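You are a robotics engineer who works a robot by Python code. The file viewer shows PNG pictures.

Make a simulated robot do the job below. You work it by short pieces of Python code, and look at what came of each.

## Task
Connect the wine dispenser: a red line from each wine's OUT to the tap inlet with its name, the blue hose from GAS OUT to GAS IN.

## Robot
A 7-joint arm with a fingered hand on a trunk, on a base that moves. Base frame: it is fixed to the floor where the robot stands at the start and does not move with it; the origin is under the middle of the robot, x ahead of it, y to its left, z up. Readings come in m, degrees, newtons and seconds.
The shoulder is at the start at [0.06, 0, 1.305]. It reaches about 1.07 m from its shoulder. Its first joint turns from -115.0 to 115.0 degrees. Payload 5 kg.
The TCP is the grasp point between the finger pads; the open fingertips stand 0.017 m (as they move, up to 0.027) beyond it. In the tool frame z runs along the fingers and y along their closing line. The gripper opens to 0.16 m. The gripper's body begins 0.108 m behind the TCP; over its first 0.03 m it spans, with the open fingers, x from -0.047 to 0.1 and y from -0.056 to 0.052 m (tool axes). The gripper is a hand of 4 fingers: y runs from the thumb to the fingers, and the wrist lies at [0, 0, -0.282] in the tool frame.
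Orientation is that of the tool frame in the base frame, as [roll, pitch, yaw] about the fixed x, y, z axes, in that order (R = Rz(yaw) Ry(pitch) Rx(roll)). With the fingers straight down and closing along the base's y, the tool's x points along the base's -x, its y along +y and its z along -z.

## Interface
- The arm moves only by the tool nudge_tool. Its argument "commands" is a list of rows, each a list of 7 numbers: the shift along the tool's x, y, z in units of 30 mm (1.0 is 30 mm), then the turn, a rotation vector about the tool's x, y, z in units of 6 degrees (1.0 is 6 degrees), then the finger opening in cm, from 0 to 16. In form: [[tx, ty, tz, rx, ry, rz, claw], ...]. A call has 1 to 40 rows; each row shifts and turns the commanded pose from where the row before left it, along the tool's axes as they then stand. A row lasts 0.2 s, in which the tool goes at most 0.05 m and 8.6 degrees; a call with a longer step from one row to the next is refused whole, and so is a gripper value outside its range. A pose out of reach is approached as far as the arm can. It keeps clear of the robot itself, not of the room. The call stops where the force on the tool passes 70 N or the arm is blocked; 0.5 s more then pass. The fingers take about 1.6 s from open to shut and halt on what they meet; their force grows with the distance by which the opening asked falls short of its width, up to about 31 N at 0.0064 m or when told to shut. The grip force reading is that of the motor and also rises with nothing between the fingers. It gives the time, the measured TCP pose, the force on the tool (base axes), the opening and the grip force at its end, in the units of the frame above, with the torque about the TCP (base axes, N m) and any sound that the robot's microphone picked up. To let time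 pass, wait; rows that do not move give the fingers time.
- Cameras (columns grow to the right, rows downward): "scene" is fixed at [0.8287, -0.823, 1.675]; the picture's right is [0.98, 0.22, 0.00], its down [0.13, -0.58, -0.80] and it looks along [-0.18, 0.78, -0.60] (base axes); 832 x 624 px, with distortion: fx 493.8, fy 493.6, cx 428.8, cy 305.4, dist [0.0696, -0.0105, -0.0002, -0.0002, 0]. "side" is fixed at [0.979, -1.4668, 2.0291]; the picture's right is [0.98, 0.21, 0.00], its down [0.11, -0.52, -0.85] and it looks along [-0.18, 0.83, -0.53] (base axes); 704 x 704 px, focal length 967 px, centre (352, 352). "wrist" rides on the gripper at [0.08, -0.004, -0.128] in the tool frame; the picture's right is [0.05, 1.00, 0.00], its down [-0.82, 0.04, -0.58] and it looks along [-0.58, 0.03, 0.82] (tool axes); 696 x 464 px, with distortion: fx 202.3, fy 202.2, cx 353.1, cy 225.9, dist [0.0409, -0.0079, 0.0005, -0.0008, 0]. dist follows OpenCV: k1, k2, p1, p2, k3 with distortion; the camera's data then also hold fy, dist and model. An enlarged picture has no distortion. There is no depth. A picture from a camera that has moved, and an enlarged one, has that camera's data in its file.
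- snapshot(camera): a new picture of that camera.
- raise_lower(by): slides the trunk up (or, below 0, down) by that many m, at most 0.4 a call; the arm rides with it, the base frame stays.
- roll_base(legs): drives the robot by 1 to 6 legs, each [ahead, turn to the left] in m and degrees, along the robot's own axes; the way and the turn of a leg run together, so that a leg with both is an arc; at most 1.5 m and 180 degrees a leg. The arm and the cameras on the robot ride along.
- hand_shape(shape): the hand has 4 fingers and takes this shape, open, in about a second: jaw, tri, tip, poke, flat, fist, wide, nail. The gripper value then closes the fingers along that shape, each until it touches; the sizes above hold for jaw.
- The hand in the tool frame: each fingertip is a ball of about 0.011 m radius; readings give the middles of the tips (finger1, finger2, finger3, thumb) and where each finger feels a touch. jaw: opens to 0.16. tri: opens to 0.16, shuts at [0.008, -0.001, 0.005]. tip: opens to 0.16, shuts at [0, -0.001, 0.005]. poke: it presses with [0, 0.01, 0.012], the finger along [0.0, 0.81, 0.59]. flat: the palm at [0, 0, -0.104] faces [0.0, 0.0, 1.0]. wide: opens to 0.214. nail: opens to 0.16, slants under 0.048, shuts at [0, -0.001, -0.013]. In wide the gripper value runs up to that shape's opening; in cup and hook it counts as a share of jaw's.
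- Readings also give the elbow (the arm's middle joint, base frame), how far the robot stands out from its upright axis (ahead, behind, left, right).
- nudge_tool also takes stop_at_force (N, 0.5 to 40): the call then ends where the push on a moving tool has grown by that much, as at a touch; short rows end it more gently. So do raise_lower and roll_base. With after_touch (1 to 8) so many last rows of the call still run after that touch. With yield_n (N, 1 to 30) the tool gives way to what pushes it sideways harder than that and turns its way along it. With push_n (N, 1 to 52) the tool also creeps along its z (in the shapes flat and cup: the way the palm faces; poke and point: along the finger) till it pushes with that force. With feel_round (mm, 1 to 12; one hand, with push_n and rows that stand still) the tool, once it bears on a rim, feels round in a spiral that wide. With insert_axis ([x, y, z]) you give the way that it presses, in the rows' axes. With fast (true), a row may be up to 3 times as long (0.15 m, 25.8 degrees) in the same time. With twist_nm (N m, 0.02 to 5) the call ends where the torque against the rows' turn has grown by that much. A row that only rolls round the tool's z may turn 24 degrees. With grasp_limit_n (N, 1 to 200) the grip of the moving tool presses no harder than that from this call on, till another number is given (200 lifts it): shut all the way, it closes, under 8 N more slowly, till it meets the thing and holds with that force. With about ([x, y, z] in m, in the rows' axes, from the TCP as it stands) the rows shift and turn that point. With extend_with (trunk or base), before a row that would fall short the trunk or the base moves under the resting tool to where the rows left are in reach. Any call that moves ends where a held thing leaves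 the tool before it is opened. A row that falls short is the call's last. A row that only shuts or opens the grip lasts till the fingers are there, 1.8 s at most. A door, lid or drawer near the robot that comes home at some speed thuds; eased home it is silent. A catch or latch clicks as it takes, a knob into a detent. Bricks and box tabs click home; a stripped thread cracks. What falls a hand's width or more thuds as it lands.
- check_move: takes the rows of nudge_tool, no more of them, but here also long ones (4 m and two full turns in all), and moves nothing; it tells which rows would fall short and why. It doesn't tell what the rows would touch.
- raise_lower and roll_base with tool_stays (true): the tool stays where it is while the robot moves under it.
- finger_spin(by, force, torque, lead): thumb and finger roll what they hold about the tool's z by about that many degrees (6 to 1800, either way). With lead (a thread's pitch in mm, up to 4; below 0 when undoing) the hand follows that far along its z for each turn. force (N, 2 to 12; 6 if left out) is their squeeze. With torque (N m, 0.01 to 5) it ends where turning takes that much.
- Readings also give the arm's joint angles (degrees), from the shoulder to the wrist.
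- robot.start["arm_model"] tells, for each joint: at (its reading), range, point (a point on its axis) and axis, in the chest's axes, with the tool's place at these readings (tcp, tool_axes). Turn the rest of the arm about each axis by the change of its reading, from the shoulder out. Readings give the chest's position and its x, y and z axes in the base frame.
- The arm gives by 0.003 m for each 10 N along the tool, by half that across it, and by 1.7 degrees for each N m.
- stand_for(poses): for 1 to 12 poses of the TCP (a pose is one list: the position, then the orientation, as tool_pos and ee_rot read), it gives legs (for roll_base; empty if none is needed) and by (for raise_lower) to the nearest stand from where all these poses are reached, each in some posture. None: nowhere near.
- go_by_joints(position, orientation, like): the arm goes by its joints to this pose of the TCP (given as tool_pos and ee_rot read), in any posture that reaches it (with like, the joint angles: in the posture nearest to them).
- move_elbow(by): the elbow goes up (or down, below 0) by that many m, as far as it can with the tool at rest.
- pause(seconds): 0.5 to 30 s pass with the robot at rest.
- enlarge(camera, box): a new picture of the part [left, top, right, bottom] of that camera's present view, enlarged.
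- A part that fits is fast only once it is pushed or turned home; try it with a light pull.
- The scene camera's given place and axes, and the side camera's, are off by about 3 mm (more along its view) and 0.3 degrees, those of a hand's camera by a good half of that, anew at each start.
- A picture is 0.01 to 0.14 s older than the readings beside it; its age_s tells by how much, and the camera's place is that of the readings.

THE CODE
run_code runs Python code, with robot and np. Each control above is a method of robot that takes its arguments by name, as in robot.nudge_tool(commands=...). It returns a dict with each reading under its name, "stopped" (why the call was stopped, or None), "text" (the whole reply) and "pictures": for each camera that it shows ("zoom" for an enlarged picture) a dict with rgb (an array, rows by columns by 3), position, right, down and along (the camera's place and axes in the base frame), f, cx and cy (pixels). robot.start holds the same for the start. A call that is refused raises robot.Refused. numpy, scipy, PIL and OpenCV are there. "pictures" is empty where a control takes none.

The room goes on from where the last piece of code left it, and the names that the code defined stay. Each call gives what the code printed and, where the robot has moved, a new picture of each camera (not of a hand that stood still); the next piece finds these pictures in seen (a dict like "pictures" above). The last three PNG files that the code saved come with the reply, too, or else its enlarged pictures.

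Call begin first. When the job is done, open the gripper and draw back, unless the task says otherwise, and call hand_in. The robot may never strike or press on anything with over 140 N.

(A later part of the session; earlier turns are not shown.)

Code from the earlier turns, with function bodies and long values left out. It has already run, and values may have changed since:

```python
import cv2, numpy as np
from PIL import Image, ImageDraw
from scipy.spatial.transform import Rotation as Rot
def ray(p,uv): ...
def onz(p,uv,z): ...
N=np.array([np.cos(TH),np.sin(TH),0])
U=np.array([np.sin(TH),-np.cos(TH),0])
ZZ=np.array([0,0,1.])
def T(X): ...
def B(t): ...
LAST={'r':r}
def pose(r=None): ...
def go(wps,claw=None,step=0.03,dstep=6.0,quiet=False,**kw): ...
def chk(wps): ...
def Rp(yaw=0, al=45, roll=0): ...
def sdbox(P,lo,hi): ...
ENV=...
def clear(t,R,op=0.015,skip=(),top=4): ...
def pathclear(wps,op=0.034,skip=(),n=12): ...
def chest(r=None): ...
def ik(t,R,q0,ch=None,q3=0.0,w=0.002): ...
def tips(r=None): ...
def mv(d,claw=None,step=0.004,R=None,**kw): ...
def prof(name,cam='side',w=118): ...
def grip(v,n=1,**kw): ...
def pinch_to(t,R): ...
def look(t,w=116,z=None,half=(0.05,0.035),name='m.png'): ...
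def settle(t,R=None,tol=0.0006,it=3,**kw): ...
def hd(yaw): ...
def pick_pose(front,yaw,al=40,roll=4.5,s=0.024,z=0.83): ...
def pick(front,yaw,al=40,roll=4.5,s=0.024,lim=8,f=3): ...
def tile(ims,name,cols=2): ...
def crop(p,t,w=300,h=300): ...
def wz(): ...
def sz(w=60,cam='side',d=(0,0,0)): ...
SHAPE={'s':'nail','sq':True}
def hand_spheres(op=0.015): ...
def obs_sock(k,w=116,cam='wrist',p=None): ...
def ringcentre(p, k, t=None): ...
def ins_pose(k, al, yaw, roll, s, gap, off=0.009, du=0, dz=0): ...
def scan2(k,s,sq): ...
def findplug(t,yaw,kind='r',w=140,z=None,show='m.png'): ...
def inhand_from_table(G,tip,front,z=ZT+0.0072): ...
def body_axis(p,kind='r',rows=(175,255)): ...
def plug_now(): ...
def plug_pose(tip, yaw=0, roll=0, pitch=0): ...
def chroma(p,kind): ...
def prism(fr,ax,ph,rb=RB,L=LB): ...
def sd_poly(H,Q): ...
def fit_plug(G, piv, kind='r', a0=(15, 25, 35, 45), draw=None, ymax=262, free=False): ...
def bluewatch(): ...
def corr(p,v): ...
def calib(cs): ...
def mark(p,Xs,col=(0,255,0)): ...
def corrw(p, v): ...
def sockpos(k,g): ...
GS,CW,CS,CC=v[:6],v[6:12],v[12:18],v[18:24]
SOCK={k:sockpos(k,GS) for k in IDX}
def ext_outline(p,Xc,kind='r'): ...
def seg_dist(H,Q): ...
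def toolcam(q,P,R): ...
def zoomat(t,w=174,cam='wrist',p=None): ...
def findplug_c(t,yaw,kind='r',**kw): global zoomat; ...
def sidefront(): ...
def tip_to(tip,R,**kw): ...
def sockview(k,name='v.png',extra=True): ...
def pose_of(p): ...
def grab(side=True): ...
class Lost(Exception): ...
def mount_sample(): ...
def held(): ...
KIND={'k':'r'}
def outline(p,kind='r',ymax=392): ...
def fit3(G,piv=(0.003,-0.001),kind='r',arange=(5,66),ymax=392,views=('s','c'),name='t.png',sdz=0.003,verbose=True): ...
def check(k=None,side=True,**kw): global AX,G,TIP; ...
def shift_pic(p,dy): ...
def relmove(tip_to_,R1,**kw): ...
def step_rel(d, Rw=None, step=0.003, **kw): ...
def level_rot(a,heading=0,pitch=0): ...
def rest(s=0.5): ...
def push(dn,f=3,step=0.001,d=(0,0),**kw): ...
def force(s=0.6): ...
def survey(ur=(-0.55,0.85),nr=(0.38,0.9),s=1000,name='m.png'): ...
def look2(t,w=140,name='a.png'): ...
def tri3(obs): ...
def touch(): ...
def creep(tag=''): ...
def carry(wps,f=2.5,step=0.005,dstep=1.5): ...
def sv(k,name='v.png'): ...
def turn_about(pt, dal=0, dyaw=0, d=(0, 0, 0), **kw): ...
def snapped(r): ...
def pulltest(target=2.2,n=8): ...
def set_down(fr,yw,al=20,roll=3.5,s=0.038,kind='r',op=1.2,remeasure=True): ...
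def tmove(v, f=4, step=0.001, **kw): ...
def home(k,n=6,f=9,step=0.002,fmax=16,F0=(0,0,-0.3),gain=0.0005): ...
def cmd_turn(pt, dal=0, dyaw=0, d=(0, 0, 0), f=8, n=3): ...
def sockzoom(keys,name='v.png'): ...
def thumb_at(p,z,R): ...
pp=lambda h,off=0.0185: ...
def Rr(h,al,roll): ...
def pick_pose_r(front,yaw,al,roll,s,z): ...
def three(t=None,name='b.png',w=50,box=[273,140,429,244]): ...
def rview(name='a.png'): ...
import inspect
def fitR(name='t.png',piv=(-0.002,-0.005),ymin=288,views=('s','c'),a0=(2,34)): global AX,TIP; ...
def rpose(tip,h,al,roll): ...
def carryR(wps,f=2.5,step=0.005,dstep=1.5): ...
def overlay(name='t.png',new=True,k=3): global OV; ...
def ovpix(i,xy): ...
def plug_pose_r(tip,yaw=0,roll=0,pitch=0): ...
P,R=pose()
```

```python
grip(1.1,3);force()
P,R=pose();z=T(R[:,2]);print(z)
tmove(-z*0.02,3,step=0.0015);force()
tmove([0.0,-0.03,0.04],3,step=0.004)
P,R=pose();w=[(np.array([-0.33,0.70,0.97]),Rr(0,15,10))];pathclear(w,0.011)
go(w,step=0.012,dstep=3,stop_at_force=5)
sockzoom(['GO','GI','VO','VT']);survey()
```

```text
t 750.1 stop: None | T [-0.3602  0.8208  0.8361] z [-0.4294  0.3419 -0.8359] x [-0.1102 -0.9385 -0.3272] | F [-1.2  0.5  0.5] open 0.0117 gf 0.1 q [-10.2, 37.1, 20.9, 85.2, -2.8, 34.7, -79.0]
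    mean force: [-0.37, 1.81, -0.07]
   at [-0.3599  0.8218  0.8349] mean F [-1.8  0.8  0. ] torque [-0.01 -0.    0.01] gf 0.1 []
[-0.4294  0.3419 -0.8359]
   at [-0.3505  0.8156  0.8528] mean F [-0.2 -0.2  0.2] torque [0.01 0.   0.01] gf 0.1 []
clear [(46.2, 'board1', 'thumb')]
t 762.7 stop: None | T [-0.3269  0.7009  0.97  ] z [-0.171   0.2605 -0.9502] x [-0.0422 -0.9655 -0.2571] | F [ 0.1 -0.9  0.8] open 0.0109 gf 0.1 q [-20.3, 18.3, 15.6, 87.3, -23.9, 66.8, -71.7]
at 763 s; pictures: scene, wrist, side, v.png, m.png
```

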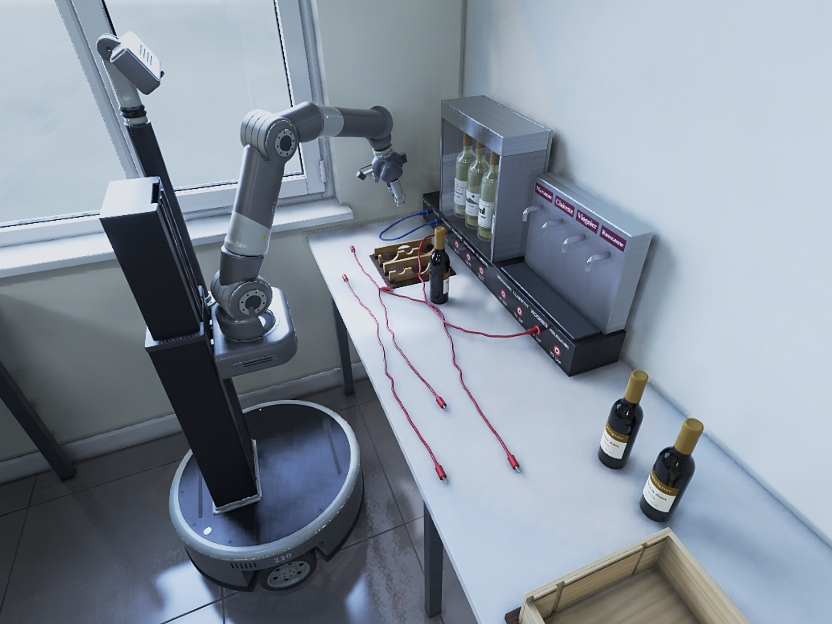

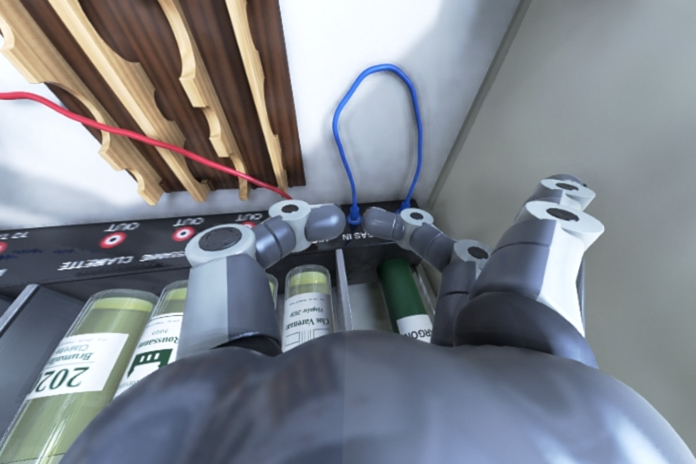

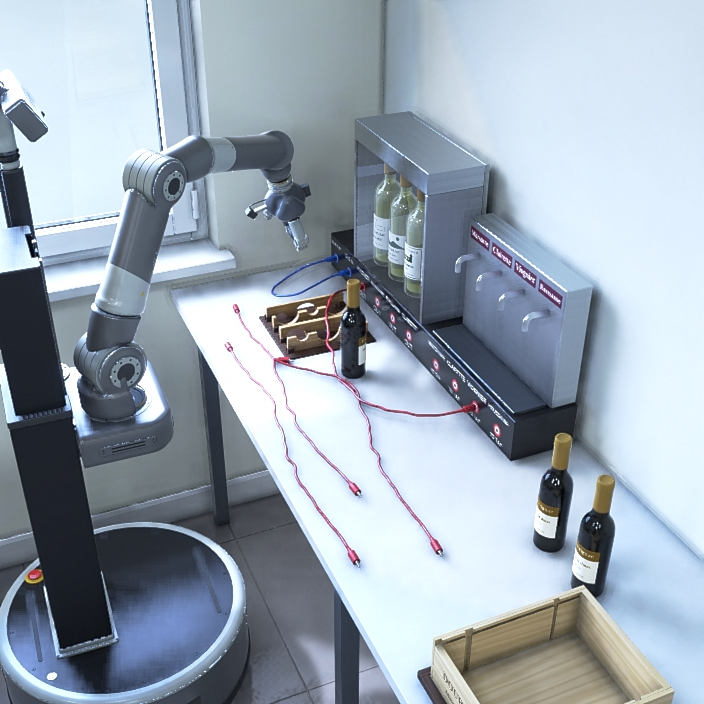

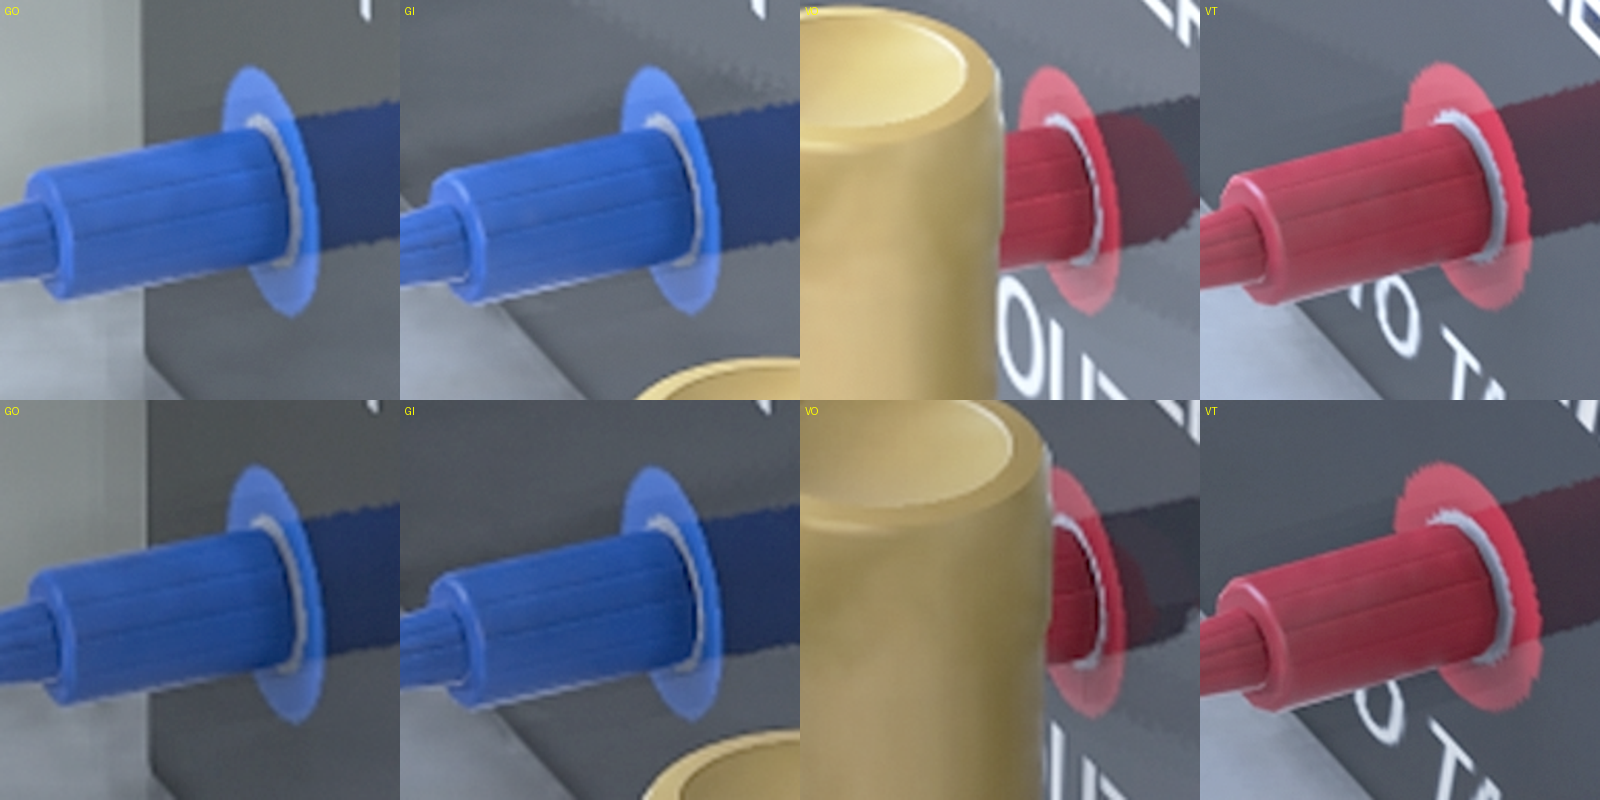

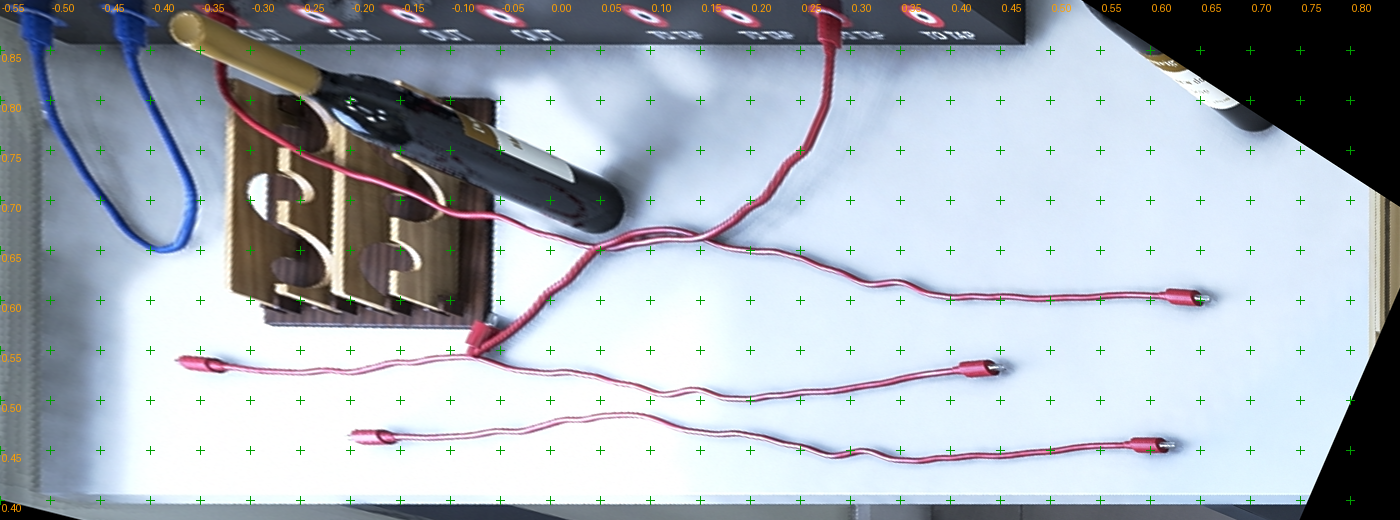

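```python
print(ENV.keys())
import itertools
def capsule(a,b,r):
    a=np.array(a);b=np.array(b)
    def f(P):
        t=np.clip((P-a)@(b-a)/((b-a)@(b-a)),0,1);return np.linalg.norm(P-a-t[:,None]*(b-a),axis=1)-r
    return f
def addplug(k): ENV['plug'+k]=capsule(SOCK[k]+[0,-0.005,0],SOCK[k]+[0,-0.03,0],0.0073)
for k in ('GO','GI','VO','VT'): addplug(k)
def hyp(k,rev,al,roll,h,gap):
    a=np.radians(al);sg=-1 if rev else 1
    R=Rr(h,al,roll) if rev else Rp(h,al,roll)
    g=SOCK[k]+[0,-0.0503-gap,0]   # grip point
    return g-T(R@np.array([sg*0.002,0,-0.0035])),R
def best(k,rev,extra=(),als=(16,20,24,28,32),rolls=range(-5,36,5),hs=(0,3,5)):
    out=[]
    for kk in extra: addplug(kk)
    for al,roll,h in itertools.product(als,rolls,hs):
        h_=h if rev else -h
        SHAPE['sq']=False;c0=clear(*hyp(k,rev,al,roll,h_,0.001),0.0,top=1)[0]
        SHAPE['sq']=True;c1=clear(*hyp(k,rev,al,roll,h_,-0.0133),0.0,top=1)[0];c2=clear(*hyp(k,rev,al,roll,h_,-0.008),0.0,top=1)[0]
        out.append((min(c0[0],c1[0],c2[0]),al,roll,h_,c0,c1,c2))
    SHAPE['sq']=False
    for kk in extra: ENV.pop('plug'+kk)
    out.sort(key=lambda x:-x[0]);print(k,'rev' if rev else 'fwd',extra)
    for o in out[:4]: print('   ',o)
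for k,ex in (('MO',()),('RO',('MO',)),('CO',('RO',)),('MT',()),('MT',('CO',)),('CT',('MT',)),('RT',())):
    for rev in (0,1): best(k,rev,ex)
```

```text
dict_keys(['table', 'panel', 'cab', 'tower', 'plate', 'bottle', 'b2', 'b3', 'crate', 'wallL', 'wallB', 'board1', 'board2', 'board3', 'board4', 'sill', 'window', 'gas'])
MO fwd ()
    (-7.2, 28, 20, -5, (-7.2, 'board2', 'thumb'), (-5.0, 'board4', 'f3'), (-5.0, 'board4', 'f3'))
    (-8.0, 32, 20, -5, (-8.0, 'board2', 'thumb'), (-6.2, 'board4', 'f3'), (-6.3, 'board1', 'thumb'))
    (-8.2, 24, 20, -3, (-7.5, 'board2', 'thumb'), (-8.2, 'cab', 'cam'), (-3.6, 'board1', 'thumb'))
    (-8.3, 28, 20, -3, (-8.3, 'board2', 'thumb'), (-4.6, 'board4', 'f3'), (-5.2, 'board1', 'thumb'))
MO rev ()
    (-6.4, 16, 20, 5, (-6.4, 'board3', 'thumb'), (1.1, 'cab', 'box'), (2.5, 'board3', 'thumb'))
    (-6.4, 16, 25, 5, (-6.4, 'board3', 'thumb'), (0.1, 'cab', 'box'), (0.8, 'board4', 'thumb'))
    (-6.5, 16, 15, 5, (-6.5, 'board3', 'thumb'), (-3.0, 'board1', 'f1'), (-3.0, 'board1', 'f1'))
    (-7.4, 20, 15, 5, (-7.4, 'board3', 'thumb'), (-4.5, 'board1', 'f1'), (-4.5, 'board1', 'f1'))
RO fwd ('MO',)
    (-4.1, 24, -5, -5, (-3.5, 'board4', 'thumb'), (-4.1, 'cab', 'cam'), (-1.3, 'table', 'f3'))
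    (-4.2, 28, -5, -5, (-4.2, 'board4', 'thumb'), (-3.0, 'table', 'f3'), (-3.0, 'table', 'f3'))
    (-4.5, 28, 0, -5, (-4.5, 'board4', 'thumb'), (4.5, 'panel', 'f1'), (3.6, 'board3', 'thumb'))
    (-4.5, 28, 5, -5, (-4.5, 'board4', 'thumb'), (4.5, 'cab', 'cam'), (0.7, 'board3', 'thumb'))
RO rev ('MO',)
    (-2.6, 16, 25, 3, (-2.6, 'board4', 'f2'), (0.1, 'panel', 'f3'), (5.4, 'board4', 'f2'))
    (-2.7, 16, 25, 5, (-2.7, 'board4', 'f2'), (0.2, 'cab', 'box'), (5.2, 'board4', 'f2'))
    (-3.0, 16, 20, 3, (-3.0, 'board4', 'f2'), (0.2, 'panel', 'f3'), (4.9, 'board2', 'f1'))
    (-3.2, 16, 20, 5, (-3.2, 'board4', 'f2'), (1.1, 'cab', 'box'), (4.9, 'board4', 'f2'))
CO fwd ('RO',)
    (1.1, 28, 20, -5, (1.4, 'bottle', 'f3'), (1.1, 'cab', 'cam'), (3.4, 'board4', 'thumb'))
    (0.8, 28, 20, -3, (1.5, 'bottle', 'f3'), (0.8, 'panel', 'f1'), (3.8, 'board4', 'thumb'))
    (-2.0, 28, 25, -3, (-2.0, 'board4', 'thumb'), (-1.7, 'board4', 'thumb'), (-2.0, 'board4', 'thumb'))
    (-2.4, 28, 15, -5, (-2.4, 'bottle', 'palm'), (2.2, 'cab', 'cam'), (2.5, 'bottle', 'palm'))
CO rev ('RO',)
    (-13.3, 16, 35, 5, (-12.7, 'bottle', 'cam'), (-12.6, 'bottle', 'cam'), (-13.3, 'bottle', 'cam'))
    (-16.9, 16, 0, 3, (-14.5, 'bottle', 'cam'), (-16.9, 'bottle', 'cam'), (-16.8, 'bottle', 'cam'))
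    (-16.9, 20, 0, 3, (-12.2, 'bottle', 'cam'), (-16.9, 'bottle', 'cam'), (-16.6, 'board4', 'f1'))
    (-16.9, 24, -5, 0, (-16.9, 'bottle', 'palm'), (-16.4, 'plugRO', 'f3'), (-16.4, 'plugRO', 'f3'))
MT fwd ()
    (4.7, 28, 0, -5, (14.4, 'bottle', 'palm'), (4.7, 'panel', 'f1'), (5.1, 'table', 'f3'))
    (4.6, 28, 5, -5, (5.8, 'bottle', 'palm'), (4.6, 'panel', 'f1'), (9.9, 'panel', 'f1'))
    (4.4, 24, 0, -5, (18.8, 'bottle', 'palm'), (4.4, 'panel', 'f1'), (6.9, 'table', 'f3'))
    (4.3, 24, 5, -5, (10.2, 'bottle', 'palm'), (4.3, 'panel', 'f1'), (9.6, 'panel', 'f1'))
MT rev ()
    (5.1, 32, 5, 5, (15.0, 'bottle', 'f1'), (5.1, 'panel', 'f3'), (10.4, 'panel', 'f3'))
    (5.0, 32, 10, 5, (16.4, 'bottle', 'f1'), (5.0, 'panel', 'f3'), (10.3, 'panel', 'f3'))
    (4.8, 32, 15, 5, (18.0, 'bottle', 'f1'), (4.8, 'panel', 'f3'), (10.1, 'panel', 'f3'))
    (4.7, 28, 0, 5, (15.3, 'bottle', 'f1'), (4.7, 'panel', 'f3'), (5.1, 'table', 'f1'))
MT fwd ('CO',)
    (4.7, 28, 0, -5, (14.4, 'bottle', 'palm'), (4.7, 'panel', 'f1'), (5.1, 'table', 'f3'))
    (4.6, 28, 5, -5, (5.8, 'bottle', 'palm'), (4.6, 'panel', 'f1'), (9.9, 'panel', 'f1'))
    (4.4, 24, 0, -5, (18.8, 'bottle', 'palm'), (4.4, 'panel', 'f1'), (6.9, 'table', 'f3'))
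    (4.3, 24, 5, -5, (10.2, 'bottle', 'palm'), (4.3, 'panel', 'f1'), (9.6, 'panel', 'f1'))
MT rev ('CO',)
    (5.1, 32, 5, 5, (15.0, 'bottle', 'f1'), (5.1, 'panel', 'f3'), (10.4, 'panel', 'f3'))
    (5.0, 32, 10, 5, (16.4, 'bottle', 'f1'), (5.0, 'panel', 'f3'), (10.3, 'panel', 'f3'))
    (4.8, 32, 15, 5, (18.0, 'bottle', 'f1'), (4.8, 'panel', 'f3'), (10.1, 'panel', 'f3'))
    (4.7, 28, 0, 5, (11.8, 'plugCO', 'f3'), (4.7, 'panel', 'f3'), (5.1, 'table', 'f1'))
CT fwd ('MT',)
    (5.0, 32, 10, -5, (28.5, 'table', 'thumb'), (5.0, 'panel', 'f1'), (6.4, 'plugVT', 'f1'))
    (4.8, 32, 15, -5, (25.1, 'table', 'thumb'), (4.8, 'panel', 'f1'), (10.1, 'panel', 'f1'))
    (4.5, 28, 10, -5, (29.2, 'table', 'thumb'), (4.5, 'plugVT', 'f1'), (4.5, 'plugVT', 'f1'))
    (4.5, 32, 20, -5, (21.6, 'table', 'thumb'), (4.5, 'panel', 'f1'), (9.8, 'panel', 'f1'))
CT rev ('MT',)
    (5.0, 32, 10, 5, (28.5, 'table', 'thumb'), (5.0, 'panel', 'f3'), (6.4, 'plugMT', 'f3'))
    (4.8, 32, 15, 5, (25.1, 'table', 'thumb'), (4.8, 'panel', 'f3'), (10.1, 'panel', 'f3'))
    (4.5, 28, 10, 5, (29.2, 'table', 'thumb'), (4.5, 'plugMT', 'f3'), (4.5, 'plugMT', 'f3'))
    (4.5, 32, 20, 5, (21.6, 'table', 'thumb'), (4.5, 'panel', 'f3'), (9.8, 'panel', 'f3'))
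RT fwd ()
    (19.7, 32, 10, -5, (28.5, 'table', 'thumb'), (19.7, 'panel', 'f1'), (20.3, 'table', 'f3'))
    (18.2, 28, 10, -5, (29.2, 'table', 'thumb'), (18.2, 'panel', 'f1'), (21.9, 'table', 'f3'))
    (17.4, 32, 10, -3, (28.5, 'table', 'thumb'), (17.4, 'panel', 'f1'), (20.3, 'table', 'f3'))
    (17.3, 32, 15, -5, (25.1, 'table', 'thumb'), (17.3, 'panel', 'f1'), (21.5, 'plugVT', 'thumb'))
RT rev ()
    (5.2, 32, 10, 5, (28.5, 'table', 'thumb'), (5.2, 'panel', 'f3'), (6.4, 'plugVT', 'f3'))
    (5.0, 32, 15, 5, (25.1, 'table', 'thumb'), (5.0, 'panel', 'f3'), (10.3, 'panel', 'f3'))
    (4.7, 32, 20, 5, (21.6, 'table', 'thumb'), (4.7, 'panel', 'f3'), (10.0, 'panel', 'f3'))
    (4.5, 28, 10, 5, (29.2, 'table', 'thumb'), (4.5, 'plugVT', 'f3'), (4.5, 'plugVT', 'f3'))
at 763 s; pictures: none, as the robot has not moved
```

```python
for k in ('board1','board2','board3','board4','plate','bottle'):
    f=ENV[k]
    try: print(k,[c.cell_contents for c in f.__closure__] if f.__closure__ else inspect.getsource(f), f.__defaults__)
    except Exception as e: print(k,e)
KIND['k']='r'
w=[(np.array([-0.25,0.74,0.96]),Rr(0,15,0)),(np.array([-0.17,0.775,0.90]),Rr(0,15,0))];pathclear(w,0.011)
go(w,step=0.012,dstep=3,stop_at_force=4)
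pa=corrw(zoomat([-0.17,0.785,0.84],232),CW);Image.fromarray(pa['rgb']).resize((1392,928),Image.BICUBIC).save('a.png')
look2([-0.17,0.79,0.84],70,'b.png')
```

```text
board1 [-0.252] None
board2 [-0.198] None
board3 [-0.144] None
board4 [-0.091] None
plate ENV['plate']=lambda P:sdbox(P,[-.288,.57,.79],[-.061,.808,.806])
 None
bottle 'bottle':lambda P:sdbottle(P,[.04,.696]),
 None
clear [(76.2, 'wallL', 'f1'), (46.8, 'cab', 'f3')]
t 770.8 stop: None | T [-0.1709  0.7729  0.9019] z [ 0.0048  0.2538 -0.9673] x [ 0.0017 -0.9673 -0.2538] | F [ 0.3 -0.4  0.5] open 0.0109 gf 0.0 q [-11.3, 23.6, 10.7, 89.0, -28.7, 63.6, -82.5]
at 771 s; pictures: scene, wrist, side, a.png, b.png
```

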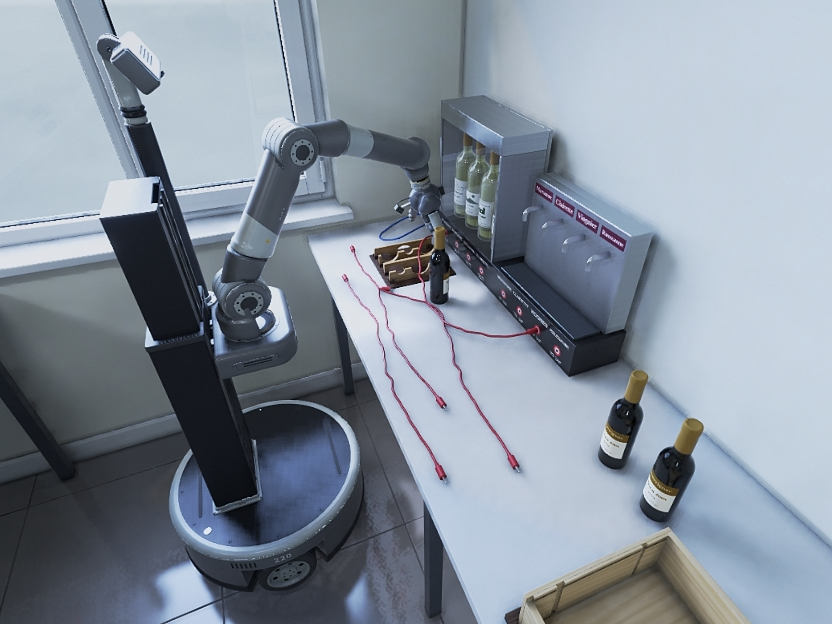

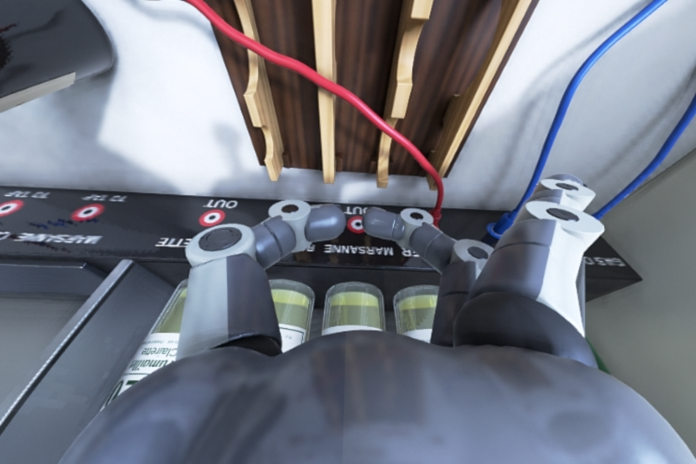

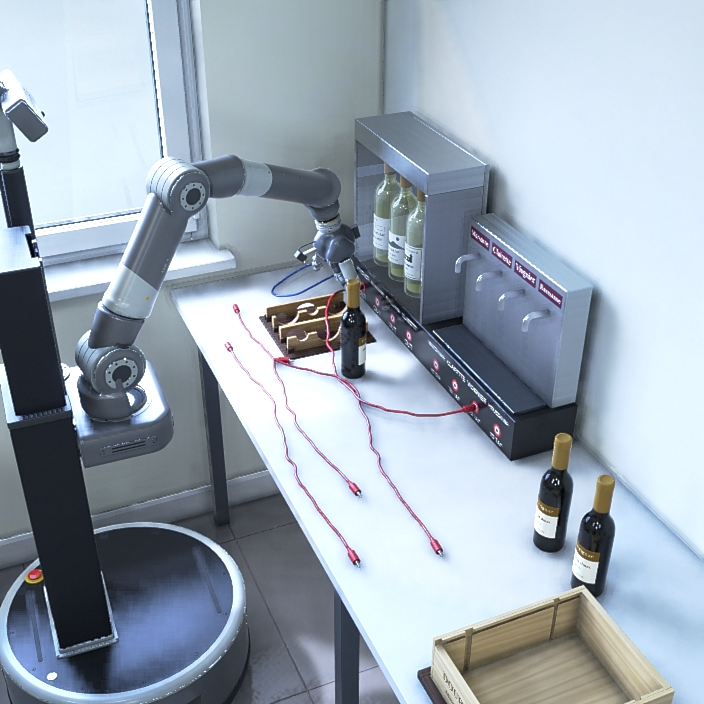

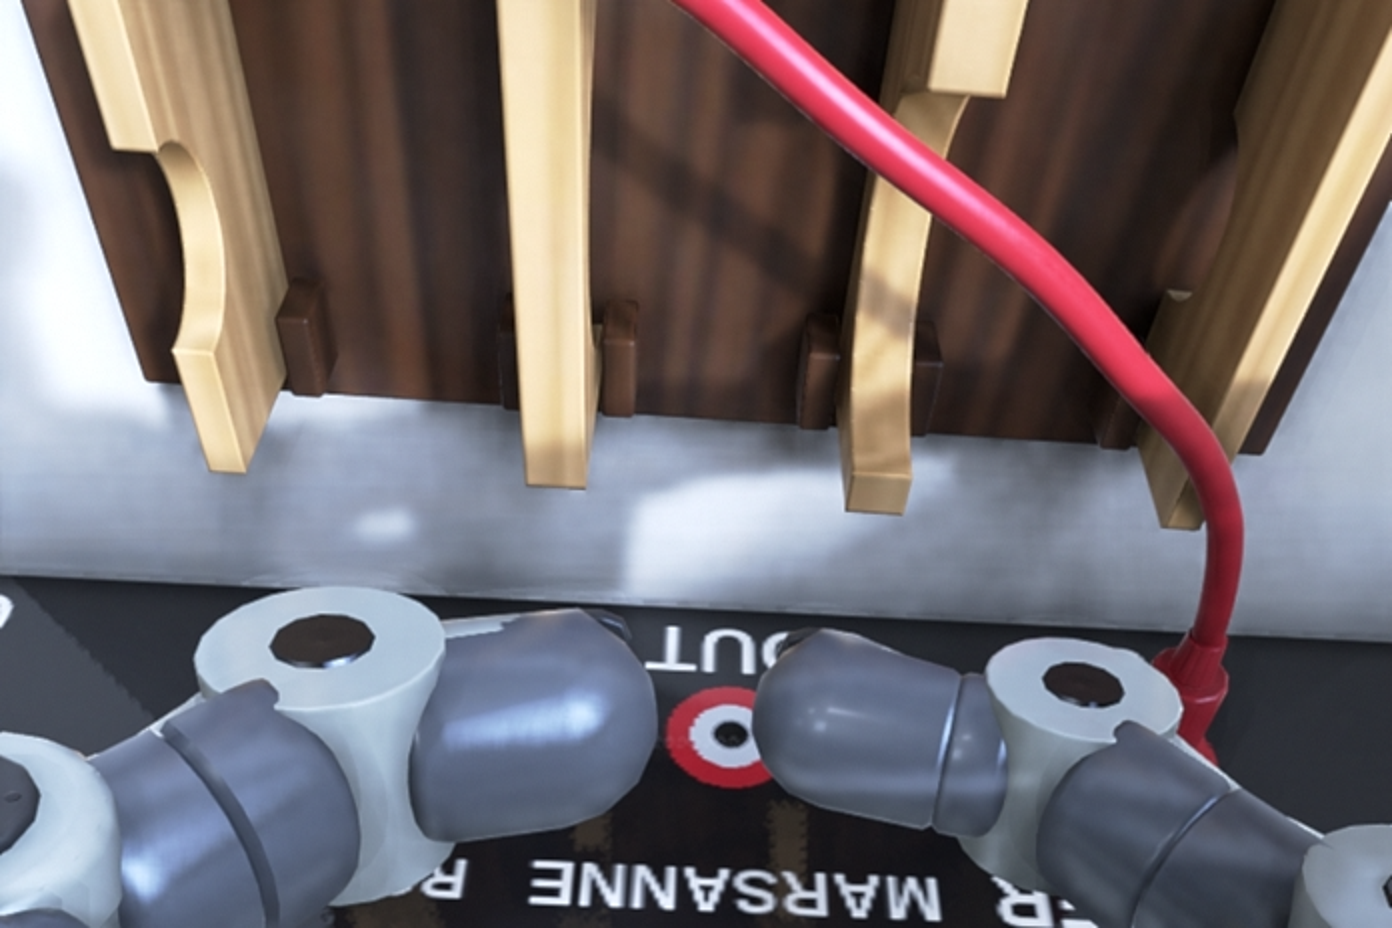

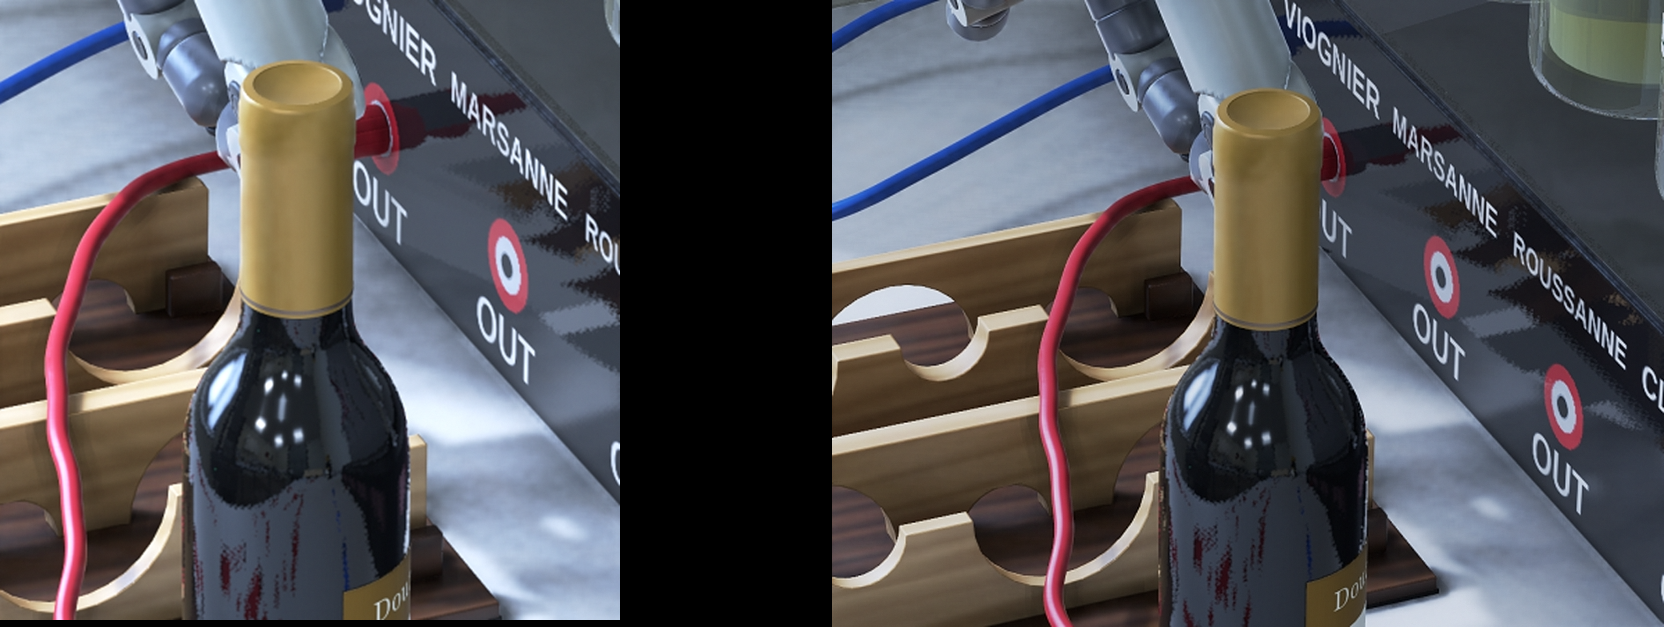

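```python
for nm,uv in (('b4',(208,471)),('b4',(246,472)),('b3',(527,486)),('b3',(585,488)),('b2',(846,511)),('b2',(904,514)),('b1',(1163,527)),('b1',(1203,530))):
    print(nm,T(onz(pa,(np.array(uv)+0.5)/2-0.5,0.845)))
o,d=ray(pa,(np.array((731,734))+0.5)/2-0.5);print('MO',T(o+d*(0.8586-o@N)/(d@N)),SOCK['MO'])
w=[(np.array([-0.17,0.775,0.92]),Rr(0,15,0)),(np.array([-0.12,0.79,0.92]),Rr(0,8,10))];pathclear(w,0.011)
go(w,step=0.012,dstep=3,stop_at_force=4);rest()
pb=corrw(zoomat([-0.17,0.785,0.84],232),CW);Image.fromarray(pb['rgb']).resize((1392,928),Image.BICUBIC).save('a.png')
```

```text
b4 [-0.0904  0.7898  0.845 ]
b4 [-0.0966  0.7896  0.845 ]
b3 [-0.1423  0.7897  0.845 ]
b3 [-0.1519  0.7895  0.845 ]
b2 [-0.1952  0.7917  0.845 ]
b2 [-0.2049  0.7917  0.845 ]
b1 [-0.2485  0.7918  0.845 ]
b1 [-0.2554  0.7921  0.845 ]
MO [-0.1804  0.8586  0.8379] [-0.1786  0.8584  0.8372]
clear [(46.8, 'cab', 'f3'), (16.4, 'cab', 'box')]
t 774.1 stop: None | T [-0.1181  0.7888  0.9203] z [-0.1765  0.1388 -0.9745] x [-0.0294 -0.9903 -0.1357] | F [-0.4  0.9  0. ] open 0.0109 gf 0.0 q [-0.1, 26.8, 11.9, 81.1, -16.9, 74.3, -102.4]
at 775 s; pictures: scene, wrist, side, a.png
```

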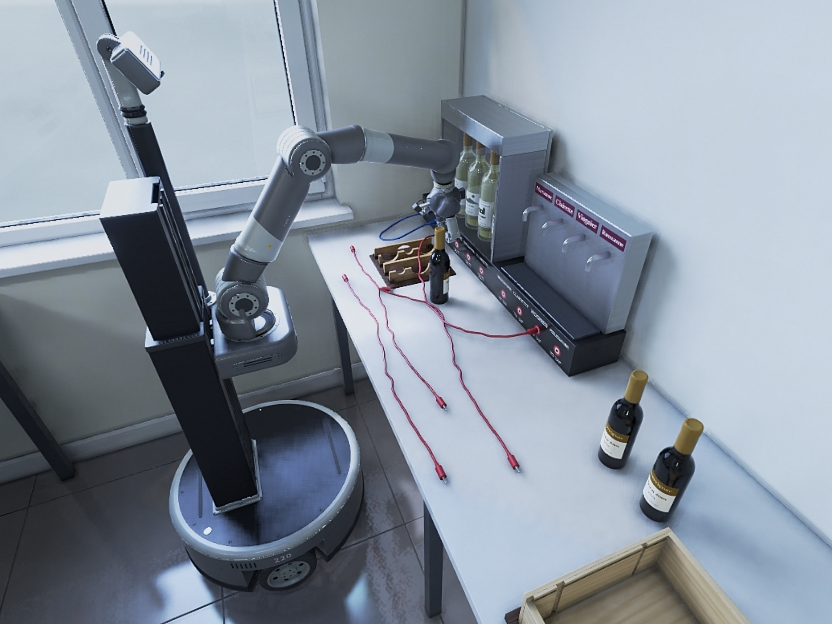

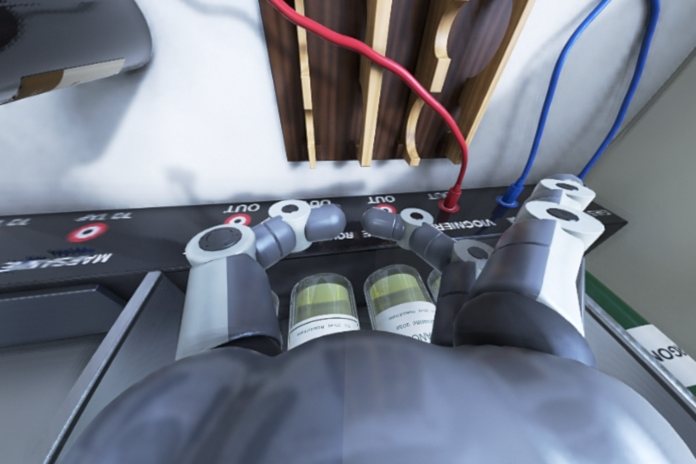

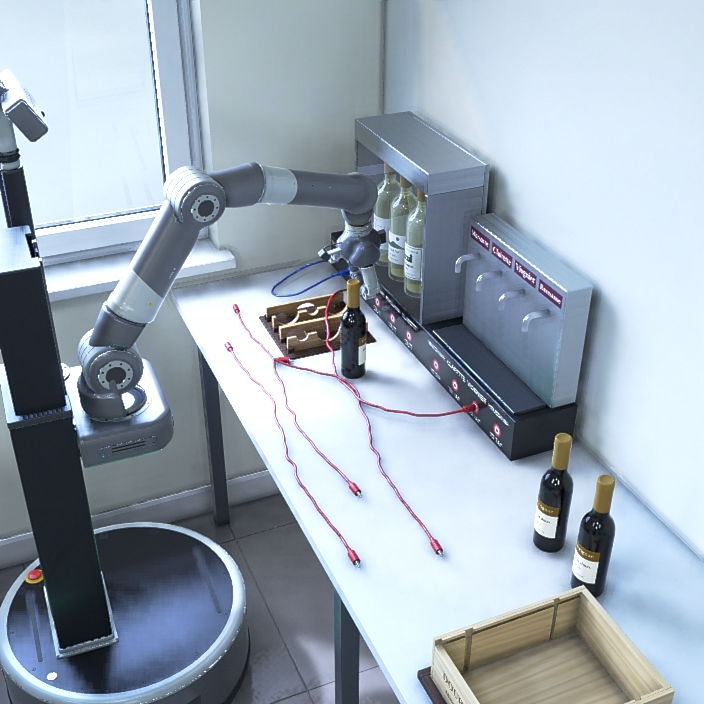

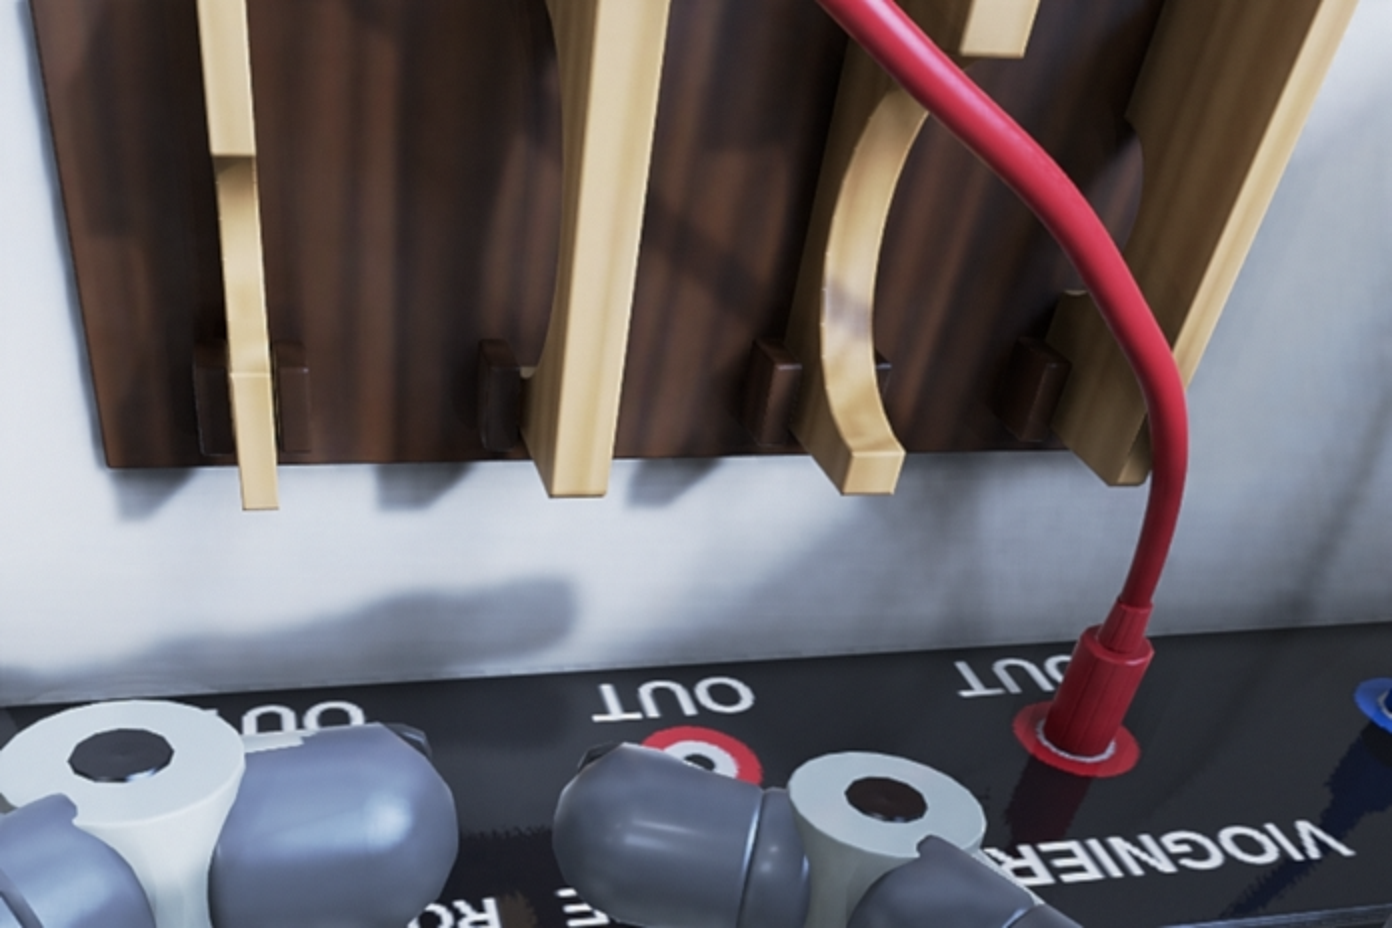

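```python
h2=lambda uv:(np.array(uv)+0.5)/2-0.5
for nm,a,b in (('b4',(208,471),(243,509)),('b4',(246,472),(277,509)),('b3',(527,486),(552,496)),('b3',(585,488),(605,495)),('b2',(846,511),(841,493)),('b2',(904,514),(893,493)),('b1',(1163,527),(1109,484)),('b1',(1203,530),(1142,483)),('b4n',(175,349),(232,373)),('b2n',(851,473),(852,452)),('MO',(731,734),(698,768))):
    print(nm,*tri3([(pa,h2(a)),(pb,h2(b))]))
# finger extents in the tool frame from the wrist picture
P,R=pose()
def toolray(p,uv):
    o,d=ray(p,uv);return R.T@(o-P),R.T@d
for nm,uv in (('thumb hub',(121,756)),('f2 hub',(885,799))):
    o,d=toolray(pb,h2(uv));print(nm,[ (x,(o+d*(x-o[0])/d[0]).round(4)) for x in (0.011,0.013,0.015,0.017)])
print(LAST['r']['fingertips'])
```

```text
b4 [-0.0903  0.79    0.8447] [array([0., 0.]), array([-0., -0.])]
b4 [-0.0958  0.7911  0.8432] [array([0., 0.]), array([-0., -0.])]
b3 [-0.1423  0.7899  0.8447] [array([-0., -0.]), array([0., 0.])]
b3 [-0.1518  0.7904  0.844 ] [array([0.1, 0.2]), array([-0.1, -0.2])]
b2 [-0.1951  0.7914  0.8452] [array([-0.1, -0.3]), array([0.2, 0.4])]
b2 [-0.2048  0.7915  0.8453] [array([0.1, 0.1]), array([-0.1, -0.2])]
b1 [-0.2489  0.7924  0.8441] [array([-0.2, -0.3]), array([0.4, 0.5])]
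b1 [-0.2556  0.7924  0.8443] [array([-0.2, -0.4]), array([0.5, 0.6])]
b4n [-0.0909  0.768   0.8439] [array([-0.1, -0.2]), array([0.2, 0.3])]
b2n [-0.1948  0.7833  0.8458] [array([-0., -0.]), array([0., 0.])]
MO [-0.1804  0.8572  0.8394] [array([0.4, 0.7]), array([-0.8, -1.2])]
thumb hub [(0.011, array([ 0.011 , -0.0397, -0.0147])), (0.013, array([ 0.013 , -0.0386, -0.018 ])), (0.015, array([ 0.015 , -0.0375, -0.0212])), (0.017, array([ 0.017 , -0.0365, -0.0245]))]
f2 hub [(0.011, array([ 0.011 ,  0.0429, -0.0168])), (0.013, array([ 0.013 ,  0.0416, -0.02  ])), (0.015, array([ 0.015 ,  0.0403, -0.0232])), (0.017, array([ 0.017 ,  0.039 , -0.0264]))]
[[0.0293, 0.124, -0.0136], [0.0004, 0.0168, -0.011], [-0.0298, 0.1247, -0.0142], [0.0007, -0.0176, -0.0135]]
at 775 s; pictures: none, as the robot has not moved
```

```python
for i,(u0,u1,n1) in enumerate([(-0.254,-0.247,0.793),(-0.203,-0.193,0.7925),(-0.150,-0.1405,0.791),(-0.094,-0.0885,0.791)]):
    ENV['board%d'%(i+1)]=(lambda u0,u1,n1:(lambda P:sdbox(P,[u0,0.588,0.79],[u1,n1,0.845])))(u0,u1,n1)
fr,yw=np.array([-0.353,0.537]),88.
t,R=pick_pose_r(fr,yw,17,5,0.037,0.87)
W=[(np.array([-0.17,0.72,0.95]),Rr(10,15,5)),(np.array([-0.28,0.60,0.93]),Rr(50,17,5)),(t,R)]
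pathclear(W,0.012);chk(W)
print(clear(*pick_pose_r(fr,yw,17,5,0.037,0.814),0.012,skip=('table',)))
q=np.array(LAST['r']['joint angles'])
for w in W: q,e=ik(w[0],w[1],q,q3=q[2]);print(q.round(0),e)
```

```text
clear [(17.4, 'cab', 'box'), (84.3, 'board1', 'thumb'), (46.2, 'board1', 'thumb')]
every row is in reach
fingertips at the last pose, as now bent (base frame): [[0.165, 0.476, 0.872], [0.239, 0.56, 0.868], [0.134, 0.524, 0.89], [0.268, 0.578, 0.868]]
[(11.7, 'plate', 'thumb'), (30.4, 'board1', 'thumb'), (60.6, 'board2', 'cam'), (72.6, 'board3', 'cam')]
[  -7.   14.   12.   96.  -17.   64. -100.] 4.867336417692261e-13
[ -17.    6.   12.  109.   -4.   61. -135.] 3.43616230520104e-10
[ -22.   12.   12.  113.    3.   60. -172.] 2.1261076727466608e-10
at 775 s; pictures: scene, wrist, side
```

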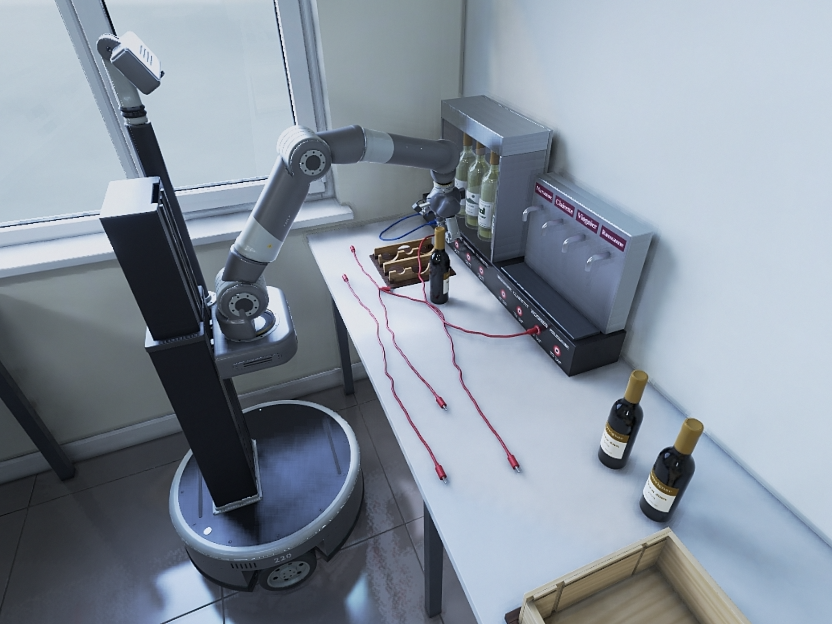

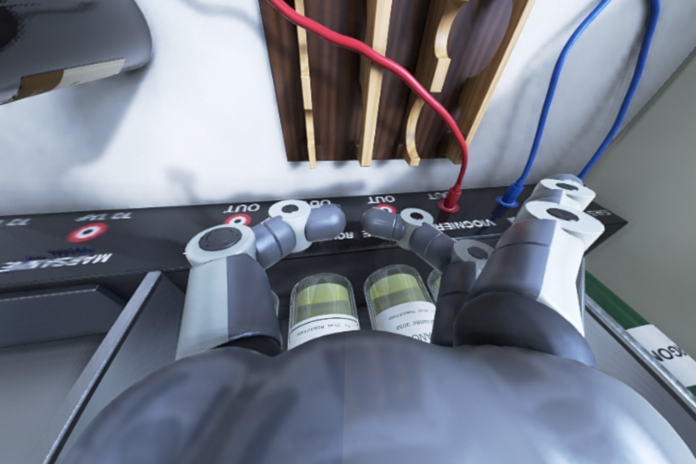

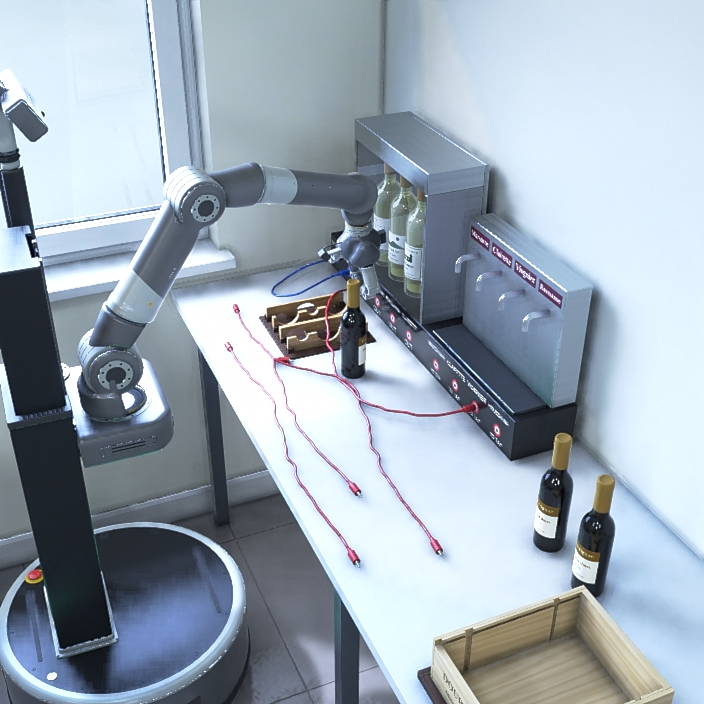

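```python
print(U,N,np.degrees(np.arctan2(N[1],N[0])));print([ (j['range']) for j in robot.start['arm_model']['joints']] if 'joints' in robot.start['arm_model'] else robot.start['arm_model'])
cp,cR=chest();print(T(cp))
def ch_at(u,n,z=None,dyaw=0):
    c=B([u,n,cp[2] if z is None else z]);return c,Rot.from_rotvec(ZZ*np.radians(dyaw)).as_matrix()@cR
tA=pick_pose_r([-0.353,0.537],88,17,5,0.037,0.814);tB=pick_pose_r([-0.185,0.461],90,17,5,0.037,0.814)
tM=hyp('MO',1,17,15,4,0);tR=hyp('RO',1,17,22,4,0)
for u,n in ((0,0.1),(0.15,0.1),(0.25,0.1),(0.3,0.05)):
  for q3 in (-25,0,12):
    print(u,n,q3,[ (ik(*t_,q0,ch_at(u,n),q3=q3)[0].round(0).astype(int).tolist()) for t_,q0 in ((tA,q),(tB,q),(tM,np.array(LAST['r']['joint angles'])))])
```

```text
[ 0.5793 -0.8151  0.    ] [0.8151 0.5793 0.    ] 35.4
{'at': [11.01, 5.9, -18.68, 93.79, -27.42, 96.68, -149.25], 'range': [[-112.0, 112.0], [-18.0, 155.0], [-147.0, 147.0], [2.0, 147.0], [-164.0, 164.0], [-164.0, 164.0], [-172.0, 172.0]], 'point': [[0.06, 0.0, -0.0999], [0.06, 0.0, 0.0001], [0.0717, -0.0023, 0.1155], [0.1331, -0.0272, 0.3811], [0.2469, -0.0912, 0.3996], [0.4755, -0.2227, 0.356], [0.4756, -0.2227, 0.286]], 'axis': [[0.0, 0.0, -1.0], [0.191, 0.9816, 0.0], [0.1008, -0.0197, 0.9947], [0.4938, 0.869, -0.0329], [0.8552, -0.4921, -0.1628], [0.7444, 0.4426, -0.5], [0.0002, 0.0, -1.0]], 'slides': [False, False, False, False, False, False, False], 'tcp': [0.4756, -0.2227, 0.0743], 'tool_axes': [[-1.0, 0.0002, -0.0002], [0.0002, 1.0, 0.0], [0.0002, 0.0, -1.0]]}
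[0.0013 0.0998 0.9476]
0 0.1 -25 [[-55, 18, -25, 117, 19, 56, 174], [-39, -1, -25, 138, 10, 54, 161], [-30, 31, -25, 92, 23, 53, -120]]
0 0.1 0 [[-33, 16, 0, 117, 11, 52, -177], [-14, 0, 0, 138, 11, 54, 161], [-12, 29, 0, 92, 6, 48, -106]]
0 0.1 12 [[-22, 16, 12, 117, 7, 50, -173], [-2, 0, 12, 138, 11, 54, 161], [-3, 30, 12, 92, -2, 46, -99]]
0.15 0.1 -25 [[-65, 30, -25, 99, 21, 59, -173], [-60, 8, -25, 129, 18, 50, 179], [-42, 38, -25, 82, 19, 53, -102]]
0.15 0.1 0 [[-46, 28, 0, 99, 7, 54, -161], [-36, 7, 0, 129, 14, 48, -177], [-26, 36, 0, 82, -1, 49, -87]]
0.15 0.1 12 [[-37, 28, 12, 99, 0, 52, -155], [-24, 8, 12, 129, 11, 47, -174], [-17, 36, 12, 82, -12, 48, -80]]
0.25 0.1 -25 [[-69, 40, -25, 82, 20, 65, -166], [-68, 17, -25, 118, 21, 51, -173], [-48, 45, -25, 69, 15, 58, -92]]
0.25 0.1 0 [[-53, 37, 0, 82, 2, 59, -152], [-46, 15, 0, 118, 12, 47, -164], [-33, 43, 0, 69, -8, 54, -78]]
0.25 0.1 12 [[-44, 38, 12, 82, -7, 58, -146], [-36, 16, 12, 118, 7, 46, -160], [-26, 43, 12, 69, -19, 54, -71]]
0.3 0.05 -25 [[-65, 51, -25, 62, 17, 75, -165], [-67, 26, -25, 105, 21, 57, -175], [-44, 59, -25, 43, 10, 71, -89]]
0.3 0.05 0 [[-52, 49, 0, 62, -3, 70, -153], [-46, 24, 0, 105, 8, 52, -163], [-35, 57, 0, 43, -14, 68, -79]]
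0.3 0.05 12 [[-46, 49, 12, 62, -13, 69, -147], [-37, 24, 12, 105, 2, 51, -157], [-30, 58, 12, 43, -26, 68, -75]]
at 775 s; pictures: none, as the robot has not moved
```

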